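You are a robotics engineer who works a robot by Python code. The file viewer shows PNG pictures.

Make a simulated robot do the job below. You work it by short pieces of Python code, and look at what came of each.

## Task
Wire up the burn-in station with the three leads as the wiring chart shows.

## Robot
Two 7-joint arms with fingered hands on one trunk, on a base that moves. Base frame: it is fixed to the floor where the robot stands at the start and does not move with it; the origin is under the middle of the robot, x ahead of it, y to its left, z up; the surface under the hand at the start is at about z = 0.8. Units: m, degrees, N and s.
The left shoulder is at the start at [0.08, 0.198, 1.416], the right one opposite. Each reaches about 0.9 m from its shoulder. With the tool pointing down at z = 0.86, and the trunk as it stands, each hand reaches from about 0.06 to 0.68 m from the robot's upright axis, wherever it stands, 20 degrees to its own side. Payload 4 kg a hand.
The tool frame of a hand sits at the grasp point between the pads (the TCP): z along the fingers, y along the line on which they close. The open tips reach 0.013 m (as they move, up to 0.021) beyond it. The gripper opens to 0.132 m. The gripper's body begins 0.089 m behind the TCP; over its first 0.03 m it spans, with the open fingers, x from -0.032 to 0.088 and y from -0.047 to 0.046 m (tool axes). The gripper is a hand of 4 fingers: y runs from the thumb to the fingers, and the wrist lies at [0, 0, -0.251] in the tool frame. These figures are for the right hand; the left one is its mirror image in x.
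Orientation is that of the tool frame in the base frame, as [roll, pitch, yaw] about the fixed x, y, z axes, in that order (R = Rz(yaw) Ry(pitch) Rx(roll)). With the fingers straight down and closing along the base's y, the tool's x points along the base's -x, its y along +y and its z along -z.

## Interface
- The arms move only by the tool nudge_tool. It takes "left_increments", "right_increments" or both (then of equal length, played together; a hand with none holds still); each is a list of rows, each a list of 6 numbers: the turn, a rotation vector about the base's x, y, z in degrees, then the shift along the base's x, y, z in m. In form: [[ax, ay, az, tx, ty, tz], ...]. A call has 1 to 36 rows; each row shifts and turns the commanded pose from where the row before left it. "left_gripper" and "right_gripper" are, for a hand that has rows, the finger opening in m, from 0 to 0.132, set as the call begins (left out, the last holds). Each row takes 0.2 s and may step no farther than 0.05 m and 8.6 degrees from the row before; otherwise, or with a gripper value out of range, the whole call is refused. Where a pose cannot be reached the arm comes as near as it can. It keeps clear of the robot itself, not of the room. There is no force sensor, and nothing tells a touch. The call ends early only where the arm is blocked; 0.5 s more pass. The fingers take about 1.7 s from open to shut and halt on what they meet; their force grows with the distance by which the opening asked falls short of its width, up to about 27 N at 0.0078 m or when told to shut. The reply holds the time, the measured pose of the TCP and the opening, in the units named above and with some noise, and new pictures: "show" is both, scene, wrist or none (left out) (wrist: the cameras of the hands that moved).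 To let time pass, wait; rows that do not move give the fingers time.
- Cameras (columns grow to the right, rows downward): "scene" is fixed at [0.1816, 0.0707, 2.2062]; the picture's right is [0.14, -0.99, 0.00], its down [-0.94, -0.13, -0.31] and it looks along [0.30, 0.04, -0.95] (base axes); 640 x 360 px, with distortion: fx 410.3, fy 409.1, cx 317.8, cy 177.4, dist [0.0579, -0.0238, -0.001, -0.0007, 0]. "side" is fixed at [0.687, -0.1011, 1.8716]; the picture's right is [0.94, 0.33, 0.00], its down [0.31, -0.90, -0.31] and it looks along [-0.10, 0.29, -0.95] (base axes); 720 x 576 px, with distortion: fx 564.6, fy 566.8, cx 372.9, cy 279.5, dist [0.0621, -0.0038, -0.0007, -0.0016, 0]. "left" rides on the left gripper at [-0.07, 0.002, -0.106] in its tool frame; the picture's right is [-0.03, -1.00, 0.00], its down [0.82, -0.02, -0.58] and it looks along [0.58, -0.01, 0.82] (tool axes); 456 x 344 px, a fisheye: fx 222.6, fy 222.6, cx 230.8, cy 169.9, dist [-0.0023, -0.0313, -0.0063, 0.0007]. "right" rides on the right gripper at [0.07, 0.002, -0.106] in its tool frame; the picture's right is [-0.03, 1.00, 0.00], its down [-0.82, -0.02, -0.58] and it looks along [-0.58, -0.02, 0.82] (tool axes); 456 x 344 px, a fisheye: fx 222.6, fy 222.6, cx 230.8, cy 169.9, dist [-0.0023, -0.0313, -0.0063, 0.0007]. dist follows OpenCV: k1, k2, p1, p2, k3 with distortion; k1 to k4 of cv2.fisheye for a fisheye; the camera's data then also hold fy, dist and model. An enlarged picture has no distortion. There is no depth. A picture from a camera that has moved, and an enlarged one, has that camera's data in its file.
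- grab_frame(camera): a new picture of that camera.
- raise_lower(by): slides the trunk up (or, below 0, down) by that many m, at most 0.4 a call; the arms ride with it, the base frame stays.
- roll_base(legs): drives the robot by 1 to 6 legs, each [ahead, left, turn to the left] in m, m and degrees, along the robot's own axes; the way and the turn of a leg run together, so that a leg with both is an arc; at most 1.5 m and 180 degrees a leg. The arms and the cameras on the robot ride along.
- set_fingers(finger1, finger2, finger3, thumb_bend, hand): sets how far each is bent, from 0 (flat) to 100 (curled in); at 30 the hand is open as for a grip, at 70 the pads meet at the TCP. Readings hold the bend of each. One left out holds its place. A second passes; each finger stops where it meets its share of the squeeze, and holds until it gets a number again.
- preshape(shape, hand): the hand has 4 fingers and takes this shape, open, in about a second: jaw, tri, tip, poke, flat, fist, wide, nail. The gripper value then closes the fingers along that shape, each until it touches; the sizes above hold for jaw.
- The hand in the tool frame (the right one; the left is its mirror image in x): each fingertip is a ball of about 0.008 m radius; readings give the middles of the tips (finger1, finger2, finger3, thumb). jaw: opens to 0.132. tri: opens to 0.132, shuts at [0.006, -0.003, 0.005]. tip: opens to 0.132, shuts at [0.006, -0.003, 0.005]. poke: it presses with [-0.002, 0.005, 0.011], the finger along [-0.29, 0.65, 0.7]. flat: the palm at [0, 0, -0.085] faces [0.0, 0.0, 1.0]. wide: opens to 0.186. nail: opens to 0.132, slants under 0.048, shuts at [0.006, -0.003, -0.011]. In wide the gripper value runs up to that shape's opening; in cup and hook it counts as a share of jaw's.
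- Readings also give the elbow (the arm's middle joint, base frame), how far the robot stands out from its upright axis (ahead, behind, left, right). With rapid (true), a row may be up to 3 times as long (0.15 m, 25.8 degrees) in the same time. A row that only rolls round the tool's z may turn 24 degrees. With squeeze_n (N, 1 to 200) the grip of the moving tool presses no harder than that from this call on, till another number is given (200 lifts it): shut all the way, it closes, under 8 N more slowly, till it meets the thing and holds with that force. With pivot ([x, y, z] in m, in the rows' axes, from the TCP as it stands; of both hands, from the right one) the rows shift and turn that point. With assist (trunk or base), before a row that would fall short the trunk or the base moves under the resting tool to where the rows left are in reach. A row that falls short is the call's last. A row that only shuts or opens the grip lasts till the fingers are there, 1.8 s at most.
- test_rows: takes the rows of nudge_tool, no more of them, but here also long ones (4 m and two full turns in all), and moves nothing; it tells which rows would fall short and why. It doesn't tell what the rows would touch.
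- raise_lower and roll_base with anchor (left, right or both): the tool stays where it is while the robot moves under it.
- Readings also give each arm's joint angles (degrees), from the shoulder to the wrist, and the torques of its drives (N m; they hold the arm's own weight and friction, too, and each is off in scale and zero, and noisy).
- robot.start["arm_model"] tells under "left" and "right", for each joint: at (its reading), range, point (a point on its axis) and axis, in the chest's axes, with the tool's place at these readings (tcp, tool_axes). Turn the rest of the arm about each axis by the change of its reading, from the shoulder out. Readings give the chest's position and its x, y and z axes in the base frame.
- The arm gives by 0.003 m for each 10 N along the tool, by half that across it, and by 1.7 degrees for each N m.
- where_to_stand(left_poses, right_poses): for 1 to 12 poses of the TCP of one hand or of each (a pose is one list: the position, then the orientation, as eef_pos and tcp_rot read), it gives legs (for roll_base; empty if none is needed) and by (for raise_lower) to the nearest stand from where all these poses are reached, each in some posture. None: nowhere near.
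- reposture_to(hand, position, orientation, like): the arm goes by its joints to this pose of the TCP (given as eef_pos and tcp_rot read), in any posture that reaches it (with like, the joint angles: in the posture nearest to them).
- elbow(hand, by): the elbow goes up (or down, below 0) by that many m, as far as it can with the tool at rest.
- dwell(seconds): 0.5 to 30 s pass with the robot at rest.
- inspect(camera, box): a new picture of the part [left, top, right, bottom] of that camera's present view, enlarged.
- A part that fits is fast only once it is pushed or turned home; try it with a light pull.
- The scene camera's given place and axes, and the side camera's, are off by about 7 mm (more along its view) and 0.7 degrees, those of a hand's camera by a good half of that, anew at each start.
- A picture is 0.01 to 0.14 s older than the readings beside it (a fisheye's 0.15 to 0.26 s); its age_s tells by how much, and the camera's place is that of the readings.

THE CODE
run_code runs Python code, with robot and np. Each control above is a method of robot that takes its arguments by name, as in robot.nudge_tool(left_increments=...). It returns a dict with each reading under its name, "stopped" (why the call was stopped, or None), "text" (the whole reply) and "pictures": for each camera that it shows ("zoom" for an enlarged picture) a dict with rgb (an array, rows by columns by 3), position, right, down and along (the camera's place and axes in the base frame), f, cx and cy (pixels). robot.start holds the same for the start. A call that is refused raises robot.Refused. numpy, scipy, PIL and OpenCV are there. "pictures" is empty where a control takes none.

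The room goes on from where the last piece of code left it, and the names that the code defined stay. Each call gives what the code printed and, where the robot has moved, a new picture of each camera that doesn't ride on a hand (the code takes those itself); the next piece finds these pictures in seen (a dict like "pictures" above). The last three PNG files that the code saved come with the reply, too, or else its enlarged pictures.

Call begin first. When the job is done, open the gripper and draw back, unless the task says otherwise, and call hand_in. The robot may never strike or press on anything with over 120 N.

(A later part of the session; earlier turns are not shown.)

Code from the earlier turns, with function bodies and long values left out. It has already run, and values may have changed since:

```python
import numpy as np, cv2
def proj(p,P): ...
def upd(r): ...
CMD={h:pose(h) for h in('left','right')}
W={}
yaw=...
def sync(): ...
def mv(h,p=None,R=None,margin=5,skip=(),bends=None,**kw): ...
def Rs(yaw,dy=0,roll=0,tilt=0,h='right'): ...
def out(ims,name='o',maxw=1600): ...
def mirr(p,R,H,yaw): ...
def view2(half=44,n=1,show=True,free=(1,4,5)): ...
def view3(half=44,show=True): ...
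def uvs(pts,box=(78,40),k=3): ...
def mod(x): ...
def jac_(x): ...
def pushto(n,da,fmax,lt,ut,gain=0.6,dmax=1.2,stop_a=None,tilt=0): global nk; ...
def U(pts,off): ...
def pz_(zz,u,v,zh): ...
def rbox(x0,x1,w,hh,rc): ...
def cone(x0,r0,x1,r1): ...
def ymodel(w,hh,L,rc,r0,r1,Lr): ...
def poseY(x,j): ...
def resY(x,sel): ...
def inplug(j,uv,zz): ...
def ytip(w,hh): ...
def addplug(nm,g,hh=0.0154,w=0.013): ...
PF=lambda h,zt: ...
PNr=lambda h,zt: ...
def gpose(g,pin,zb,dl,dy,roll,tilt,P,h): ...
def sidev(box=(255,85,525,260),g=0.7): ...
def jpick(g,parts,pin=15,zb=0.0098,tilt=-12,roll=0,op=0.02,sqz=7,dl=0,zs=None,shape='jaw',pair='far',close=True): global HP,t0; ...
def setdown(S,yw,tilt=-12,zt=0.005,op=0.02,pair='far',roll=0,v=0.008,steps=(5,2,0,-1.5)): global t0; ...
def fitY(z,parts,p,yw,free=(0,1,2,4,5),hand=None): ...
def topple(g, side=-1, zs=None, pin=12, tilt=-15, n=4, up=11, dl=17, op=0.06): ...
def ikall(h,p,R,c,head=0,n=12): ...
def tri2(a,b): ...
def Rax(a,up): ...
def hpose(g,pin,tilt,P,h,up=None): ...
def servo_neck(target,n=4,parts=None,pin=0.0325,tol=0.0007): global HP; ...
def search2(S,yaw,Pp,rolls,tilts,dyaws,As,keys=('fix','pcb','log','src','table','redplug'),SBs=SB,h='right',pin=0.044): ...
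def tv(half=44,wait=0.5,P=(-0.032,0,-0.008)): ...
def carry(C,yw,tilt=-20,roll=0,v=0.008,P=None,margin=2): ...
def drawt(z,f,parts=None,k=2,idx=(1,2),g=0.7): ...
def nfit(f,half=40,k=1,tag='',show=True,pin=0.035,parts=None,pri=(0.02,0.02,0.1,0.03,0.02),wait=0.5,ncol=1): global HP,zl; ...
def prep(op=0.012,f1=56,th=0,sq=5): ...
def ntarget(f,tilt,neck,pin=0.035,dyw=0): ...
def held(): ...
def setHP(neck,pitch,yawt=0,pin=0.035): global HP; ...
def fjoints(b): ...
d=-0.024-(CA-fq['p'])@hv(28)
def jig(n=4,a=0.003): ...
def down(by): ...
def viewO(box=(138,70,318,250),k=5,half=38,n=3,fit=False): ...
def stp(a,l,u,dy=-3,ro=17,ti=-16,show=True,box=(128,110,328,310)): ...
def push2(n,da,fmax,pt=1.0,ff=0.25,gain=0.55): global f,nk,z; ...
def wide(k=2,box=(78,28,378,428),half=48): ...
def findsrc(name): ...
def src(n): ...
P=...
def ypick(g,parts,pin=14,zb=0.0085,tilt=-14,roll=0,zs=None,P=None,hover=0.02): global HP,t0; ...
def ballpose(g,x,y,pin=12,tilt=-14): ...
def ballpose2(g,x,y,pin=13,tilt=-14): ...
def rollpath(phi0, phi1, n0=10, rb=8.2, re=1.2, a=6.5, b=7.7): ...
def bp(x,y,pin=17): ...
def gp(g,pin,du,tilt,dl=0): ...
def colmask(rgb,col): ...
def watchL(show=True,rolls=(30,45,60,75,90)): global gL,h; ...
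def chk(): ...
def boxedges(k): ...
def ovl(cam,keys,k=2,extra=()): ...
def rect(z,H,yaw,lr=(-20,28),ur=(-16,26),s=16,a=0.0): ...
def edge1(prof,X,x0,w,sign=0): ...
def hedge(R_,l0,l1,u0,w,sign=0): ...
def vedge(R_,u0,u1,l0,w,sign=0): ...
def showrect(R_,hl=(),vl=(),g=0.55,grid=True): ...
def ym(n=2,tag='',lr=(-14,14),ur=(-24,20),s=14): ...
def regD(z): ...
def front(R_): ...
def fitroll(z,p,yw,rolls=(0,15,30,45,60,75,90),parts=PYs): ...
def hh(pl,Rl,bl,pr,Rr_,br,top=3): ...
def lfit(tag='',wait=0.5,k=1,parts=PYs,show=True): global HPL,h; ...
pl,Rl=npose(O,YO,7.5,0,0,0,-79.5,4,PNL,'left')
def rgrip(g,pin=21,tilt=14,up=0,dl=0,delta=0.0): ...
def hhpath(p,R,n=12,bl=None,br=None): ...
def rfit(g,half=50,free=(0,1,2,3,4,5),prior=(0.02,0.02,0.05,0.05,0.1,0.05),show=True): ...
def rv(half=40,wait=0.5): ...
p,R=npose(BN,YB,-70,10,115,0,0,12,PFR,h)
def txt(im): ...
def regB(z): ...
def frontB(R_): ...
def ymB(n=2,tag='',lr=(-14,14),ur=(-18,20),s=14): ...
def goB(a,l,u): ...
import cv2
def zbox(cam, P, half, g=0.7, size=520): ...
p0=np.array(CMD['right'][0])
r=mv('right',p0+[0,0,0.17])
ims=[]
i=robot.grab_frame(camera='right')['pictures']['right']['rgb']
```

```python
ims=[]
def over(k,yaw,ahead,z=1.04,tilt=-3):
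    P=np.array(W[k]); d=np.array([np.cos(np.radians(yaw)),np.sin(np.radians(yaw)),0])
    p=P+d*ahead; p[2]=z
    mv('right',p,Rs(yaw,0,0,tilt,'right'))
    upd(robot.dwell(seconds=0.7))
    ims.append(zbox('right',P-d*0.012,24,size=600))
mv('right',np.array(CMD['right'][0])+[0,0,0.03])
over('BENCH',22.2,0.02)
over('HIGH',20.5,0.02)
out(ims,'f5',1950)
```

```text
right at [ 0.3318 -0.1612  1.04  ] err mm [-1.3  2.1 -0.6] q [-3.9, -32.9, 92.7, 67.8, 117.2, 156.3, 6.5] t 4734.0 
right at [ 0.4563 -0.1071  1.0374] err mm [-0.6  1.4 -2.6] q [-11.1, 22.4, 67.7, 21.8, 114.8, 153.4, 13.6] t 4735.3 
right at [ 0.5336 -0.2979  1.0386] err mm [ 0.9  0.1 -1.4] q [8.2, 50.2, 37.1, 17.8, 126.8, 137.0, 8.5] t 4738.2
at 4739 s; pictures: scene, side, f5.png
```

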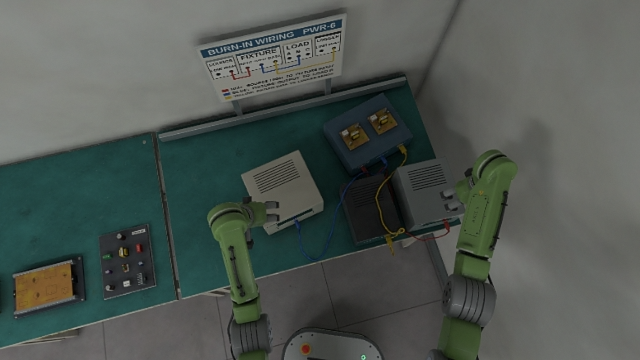

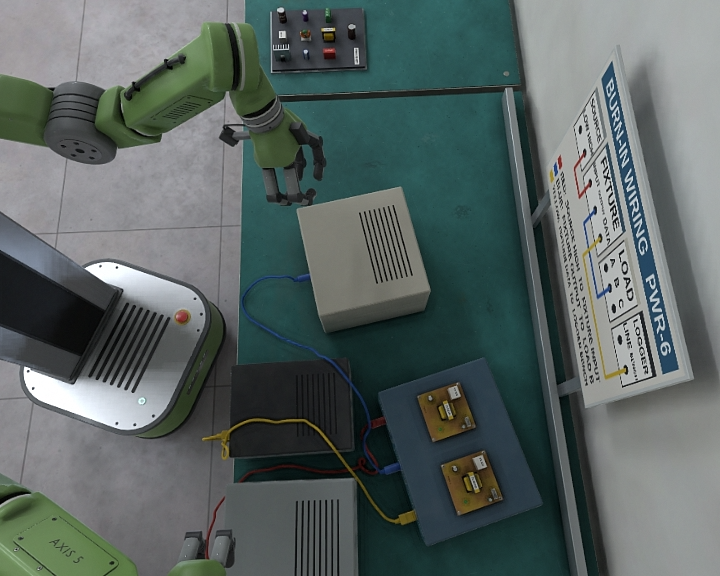

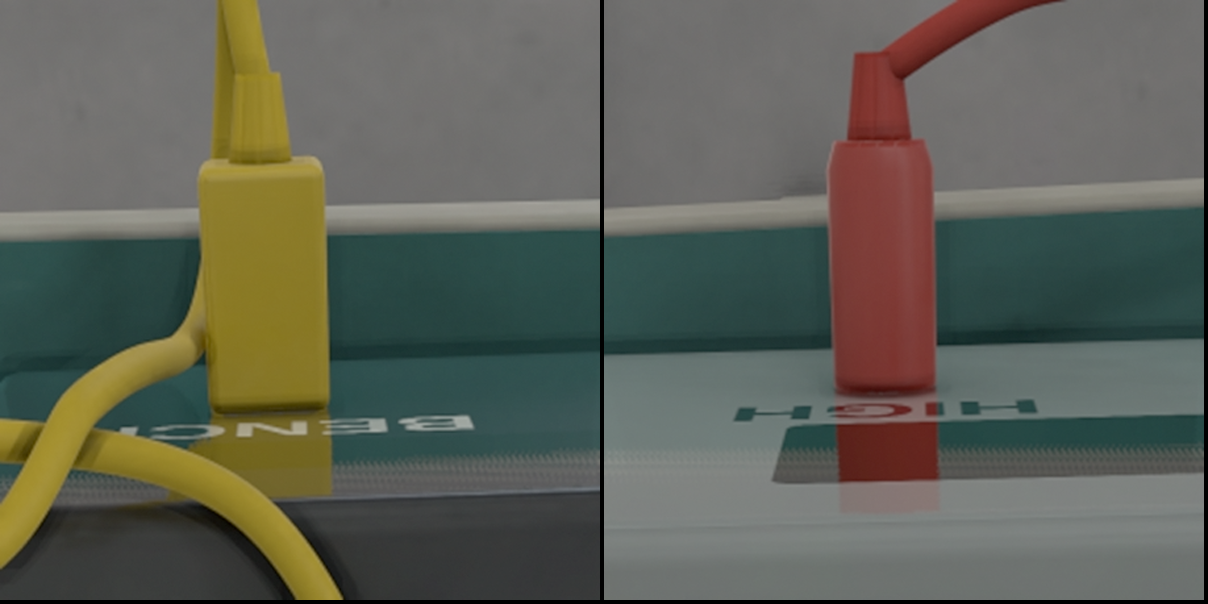

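```python
mv('right',[0.40,-0.20,1.06],Rs(15,0,0,8,'right'))
mv('right',[0.31,-0.20,1.06],Rs(10,0,0,10,'right'))
ims=[]
P=np.array(W['B']); yaw=32.3; d=np.array([np.cos(np.radians(yaw)),np.sin(np.radians(yaw)),0])
p=P+d*0.02; p[2]=1.045
Rl=Rs(20,0,0,0,'left')
print(np.round(Rl,2), np.round(CMD['left'][1],2))
mv('left',p,Rl)
upd(robot.dwell(seconds=0.7))
ims.append(zbox('left',P-d*0.012,24,size=600))
out(ims,'f6',1950)
```

```text
right at [ 0.3989 -0.1988  1.0604] err mm [-1.1  1.2  0.4] q [0.3, -9.7, 92.5, 41.3, 114.8, 156.6, 7.9] t 4740.7 
NOTE ['right hand out of reach, approached as far as the arm can: row 2 (row 2: joint 3, 6 at its end (1 is at the shoulder); short by 0.027 m and 2.0 degrees)']
right at [ 0.3669 -0.2001  1.0592] err mm [56.9 -0.1 -0.8] q [0.6, -20.2, 96.1, 50.8, 109.7, 162.6, 4.0] t 4741.6 BAD
Traceback (most recent call last):
  File "code591", line 2, in <module>
    mv('right',[0.31,-0.20,1.06],Rs(10,0,0,10,'right'))
    ~~^^^^^^^^^^^^^^^^^^^^^^^^^^^^^^^^^^^^^^^^^^^^^^^^^
  File "code29", line 15, in mv
    if r['bad']: raise Halt('move fell short')
                 ^^^^^^^^^^^^^^^^^^^^^^^^^^^^^
Halt: move fell short
at 4742 s; pictures: scene, side
```

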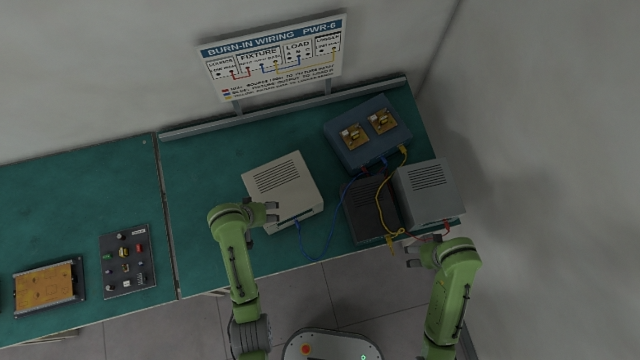

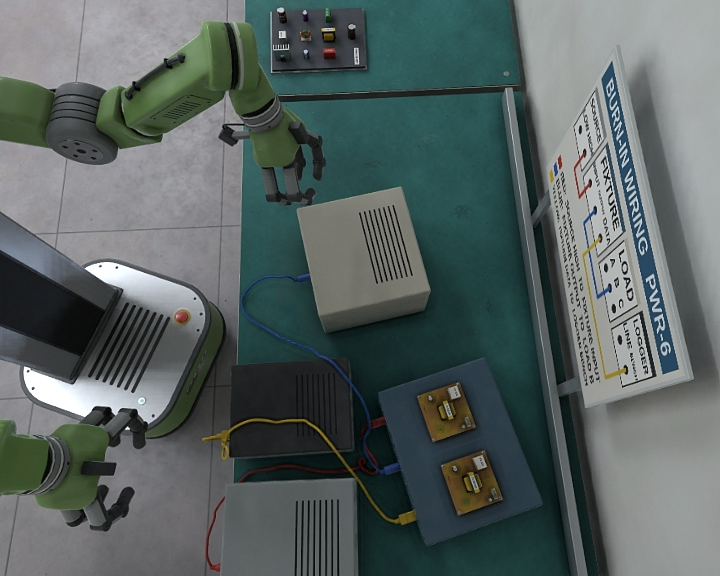

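```python
try:
    sync('right')
except Exception as e: print('sync',e)
ims=[]
P=np.array(W['B']); yaw=32.3; d=np.array([np.cos(np.radians(yaw)),np.sin(np.radians(yaw)),0])
p=P+d*0.02; p[2]=1.035
Rl=Rs(15,0,0,3,'left')
print(np.round(Rl,2), np.round(CMD['left'][1],2))
try:
    mv('left',p,Rl)
except Exception as e: print('halt',e)
upd(robot.dwell(seconds=0.7))
ims.append(zbox('left',P-d*0.012,24,size=600))
out(ims,'f6',1950)
```

```text
sync sync() takes 0 positional arguments but 1 was given
[[ 0.96  0.26  0.05]
 [ 0.26 -0.97  0.01]
 [ 0.05 -0.   -1.  ]] [[ 0.93  0.09  0.36]
 [ 0.15 -0.98 -0.14]
 [ 0.34  0.18 -0.92]]
left at [0.4781 0.2054 1.0351] err mm [ 2.4 -0.9  0.1] q [1.6, 18.2, 64.4, 34.2, 61.0, -150.1, -14.5] t 4743.2
at 4744 s; pictures: scene, side, f6.png
```

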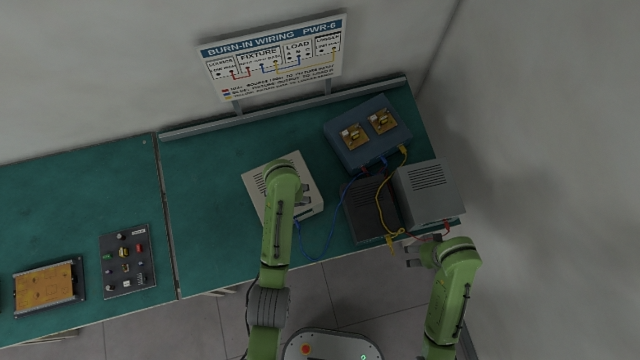

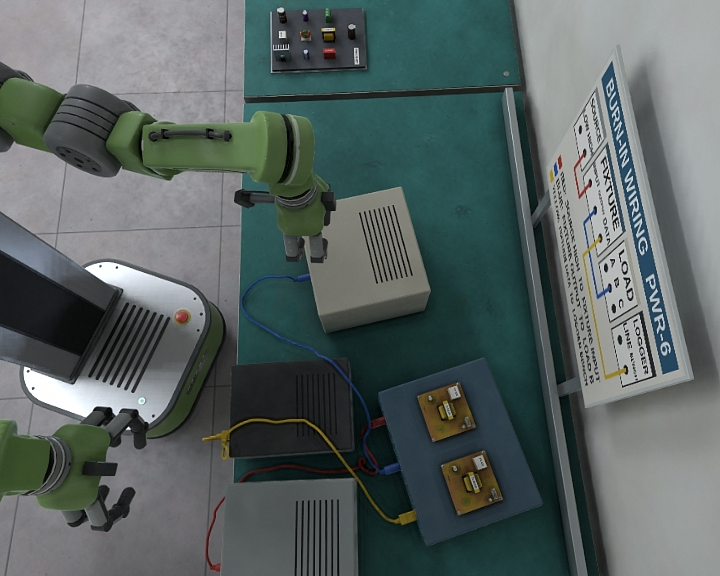

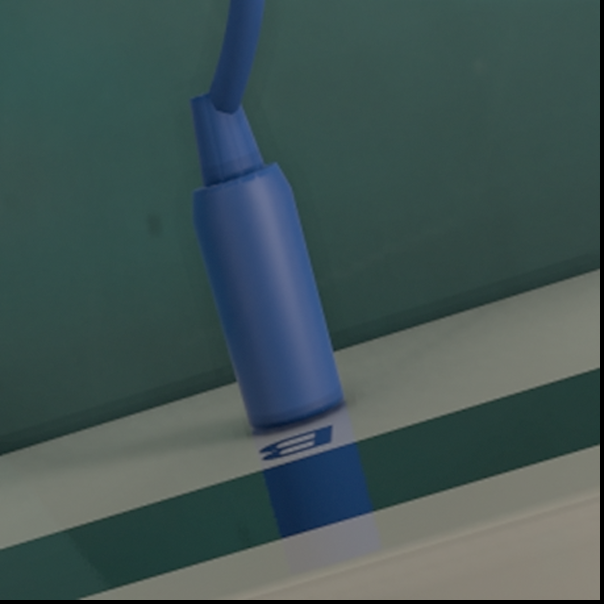

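```python
try:
    mv('left',[0.36,0.30,1.035],Rs(5,0,0,12,'left'))
except Exception as e: print('halt',e)
z=[[0,0,0,0,0,0]]
r=robot.nudge_tool(left_increments=z,right_increments=z,left_gripper=0.10,right_gripper=0.10)
print(r['stopped'])
r=robot.raise_lower(by=0.06); print(r['stopped'])
r=robot.dwell(seconds=5)
for k in ['left_eef_pos','left_grip_width','right_eef_pos','right_grip_width']: print(k,r[k])
ims=[]
for k in ['INPUT','OUTPUT','DATA']: ims.append(zbox('side',W[k],24))
for k in ['B','BENCH','HIGH']: ims.append(zbox('scene',W[k],16))
out(ims,'f7',1600)
z=robot.inspect(camera='scene',box=[180,0,370,110])['pictures']['zoom']['rgb']
out([cv2.resize((255*(z/255.)**0.7).astype(np.uint8),None,fx=1.8,fy=1.8,interpolation=cv2.INTER_CUBIC)],'f8',1950)
```

```text
left at [0.3627 0.3014 1.0357] err mm [2.7 1.4 0.7] q [16.9, -21.3, 84.4, 63.1, 66.1, -151.7, -36.6] t 4745.2 
None
None
left_eef_pos [0.362, 0.3002, 1.0962]
left_grip_width 0.0992
right_eef_pos [0.3658, -0.1992, 1.1203]
right_grip_width 0.0963
at 4753 s; pictures: scene, side, f7.png, f8.png
```

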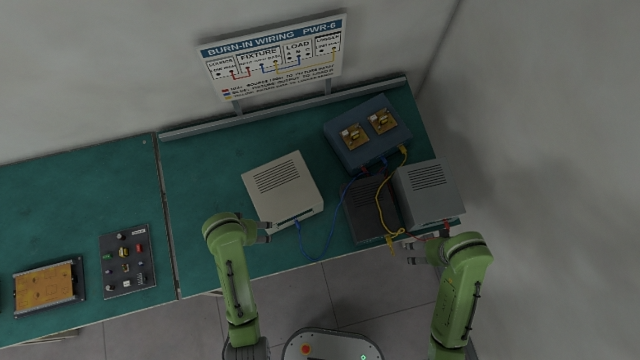

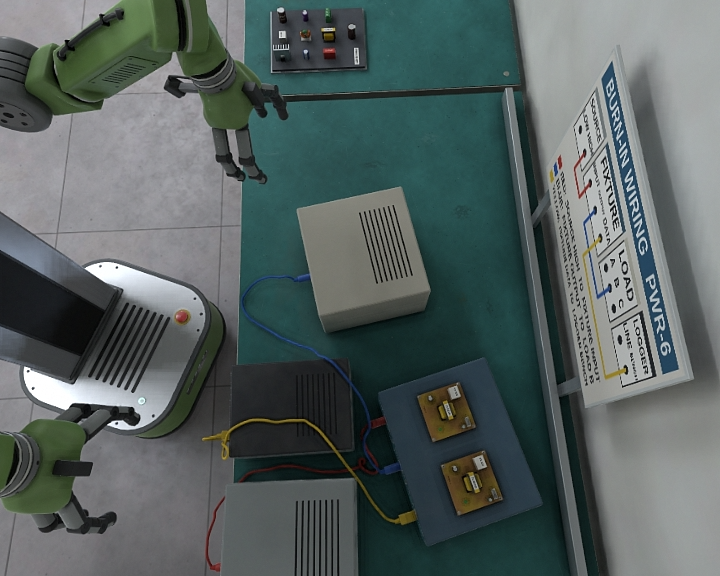

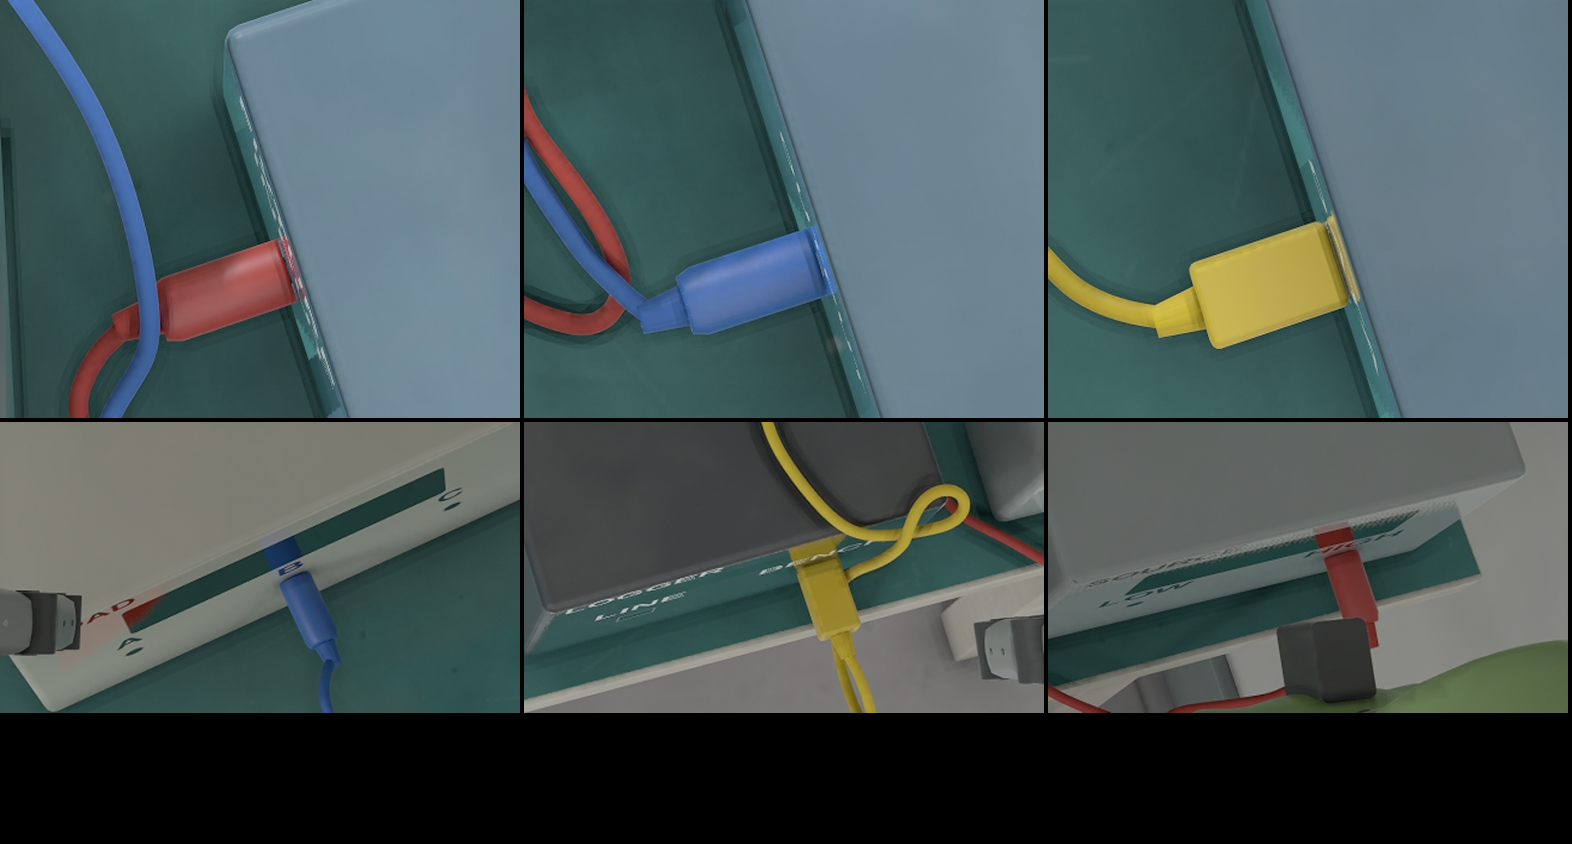

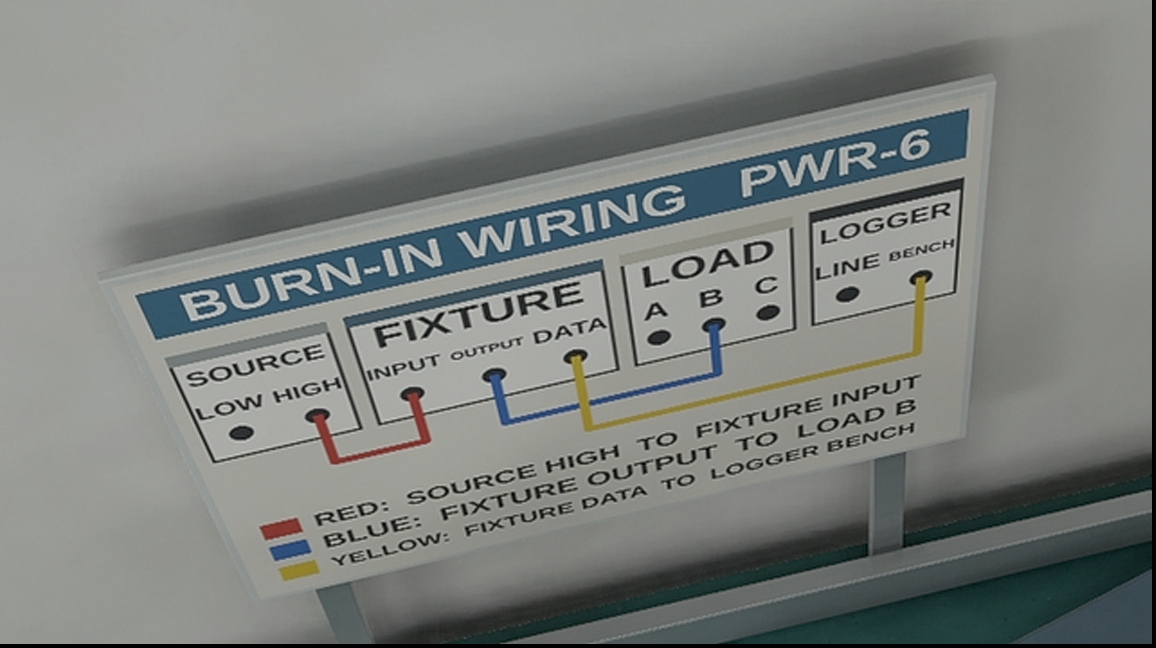

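Request:
hand_in()

```text
Handed in.
```

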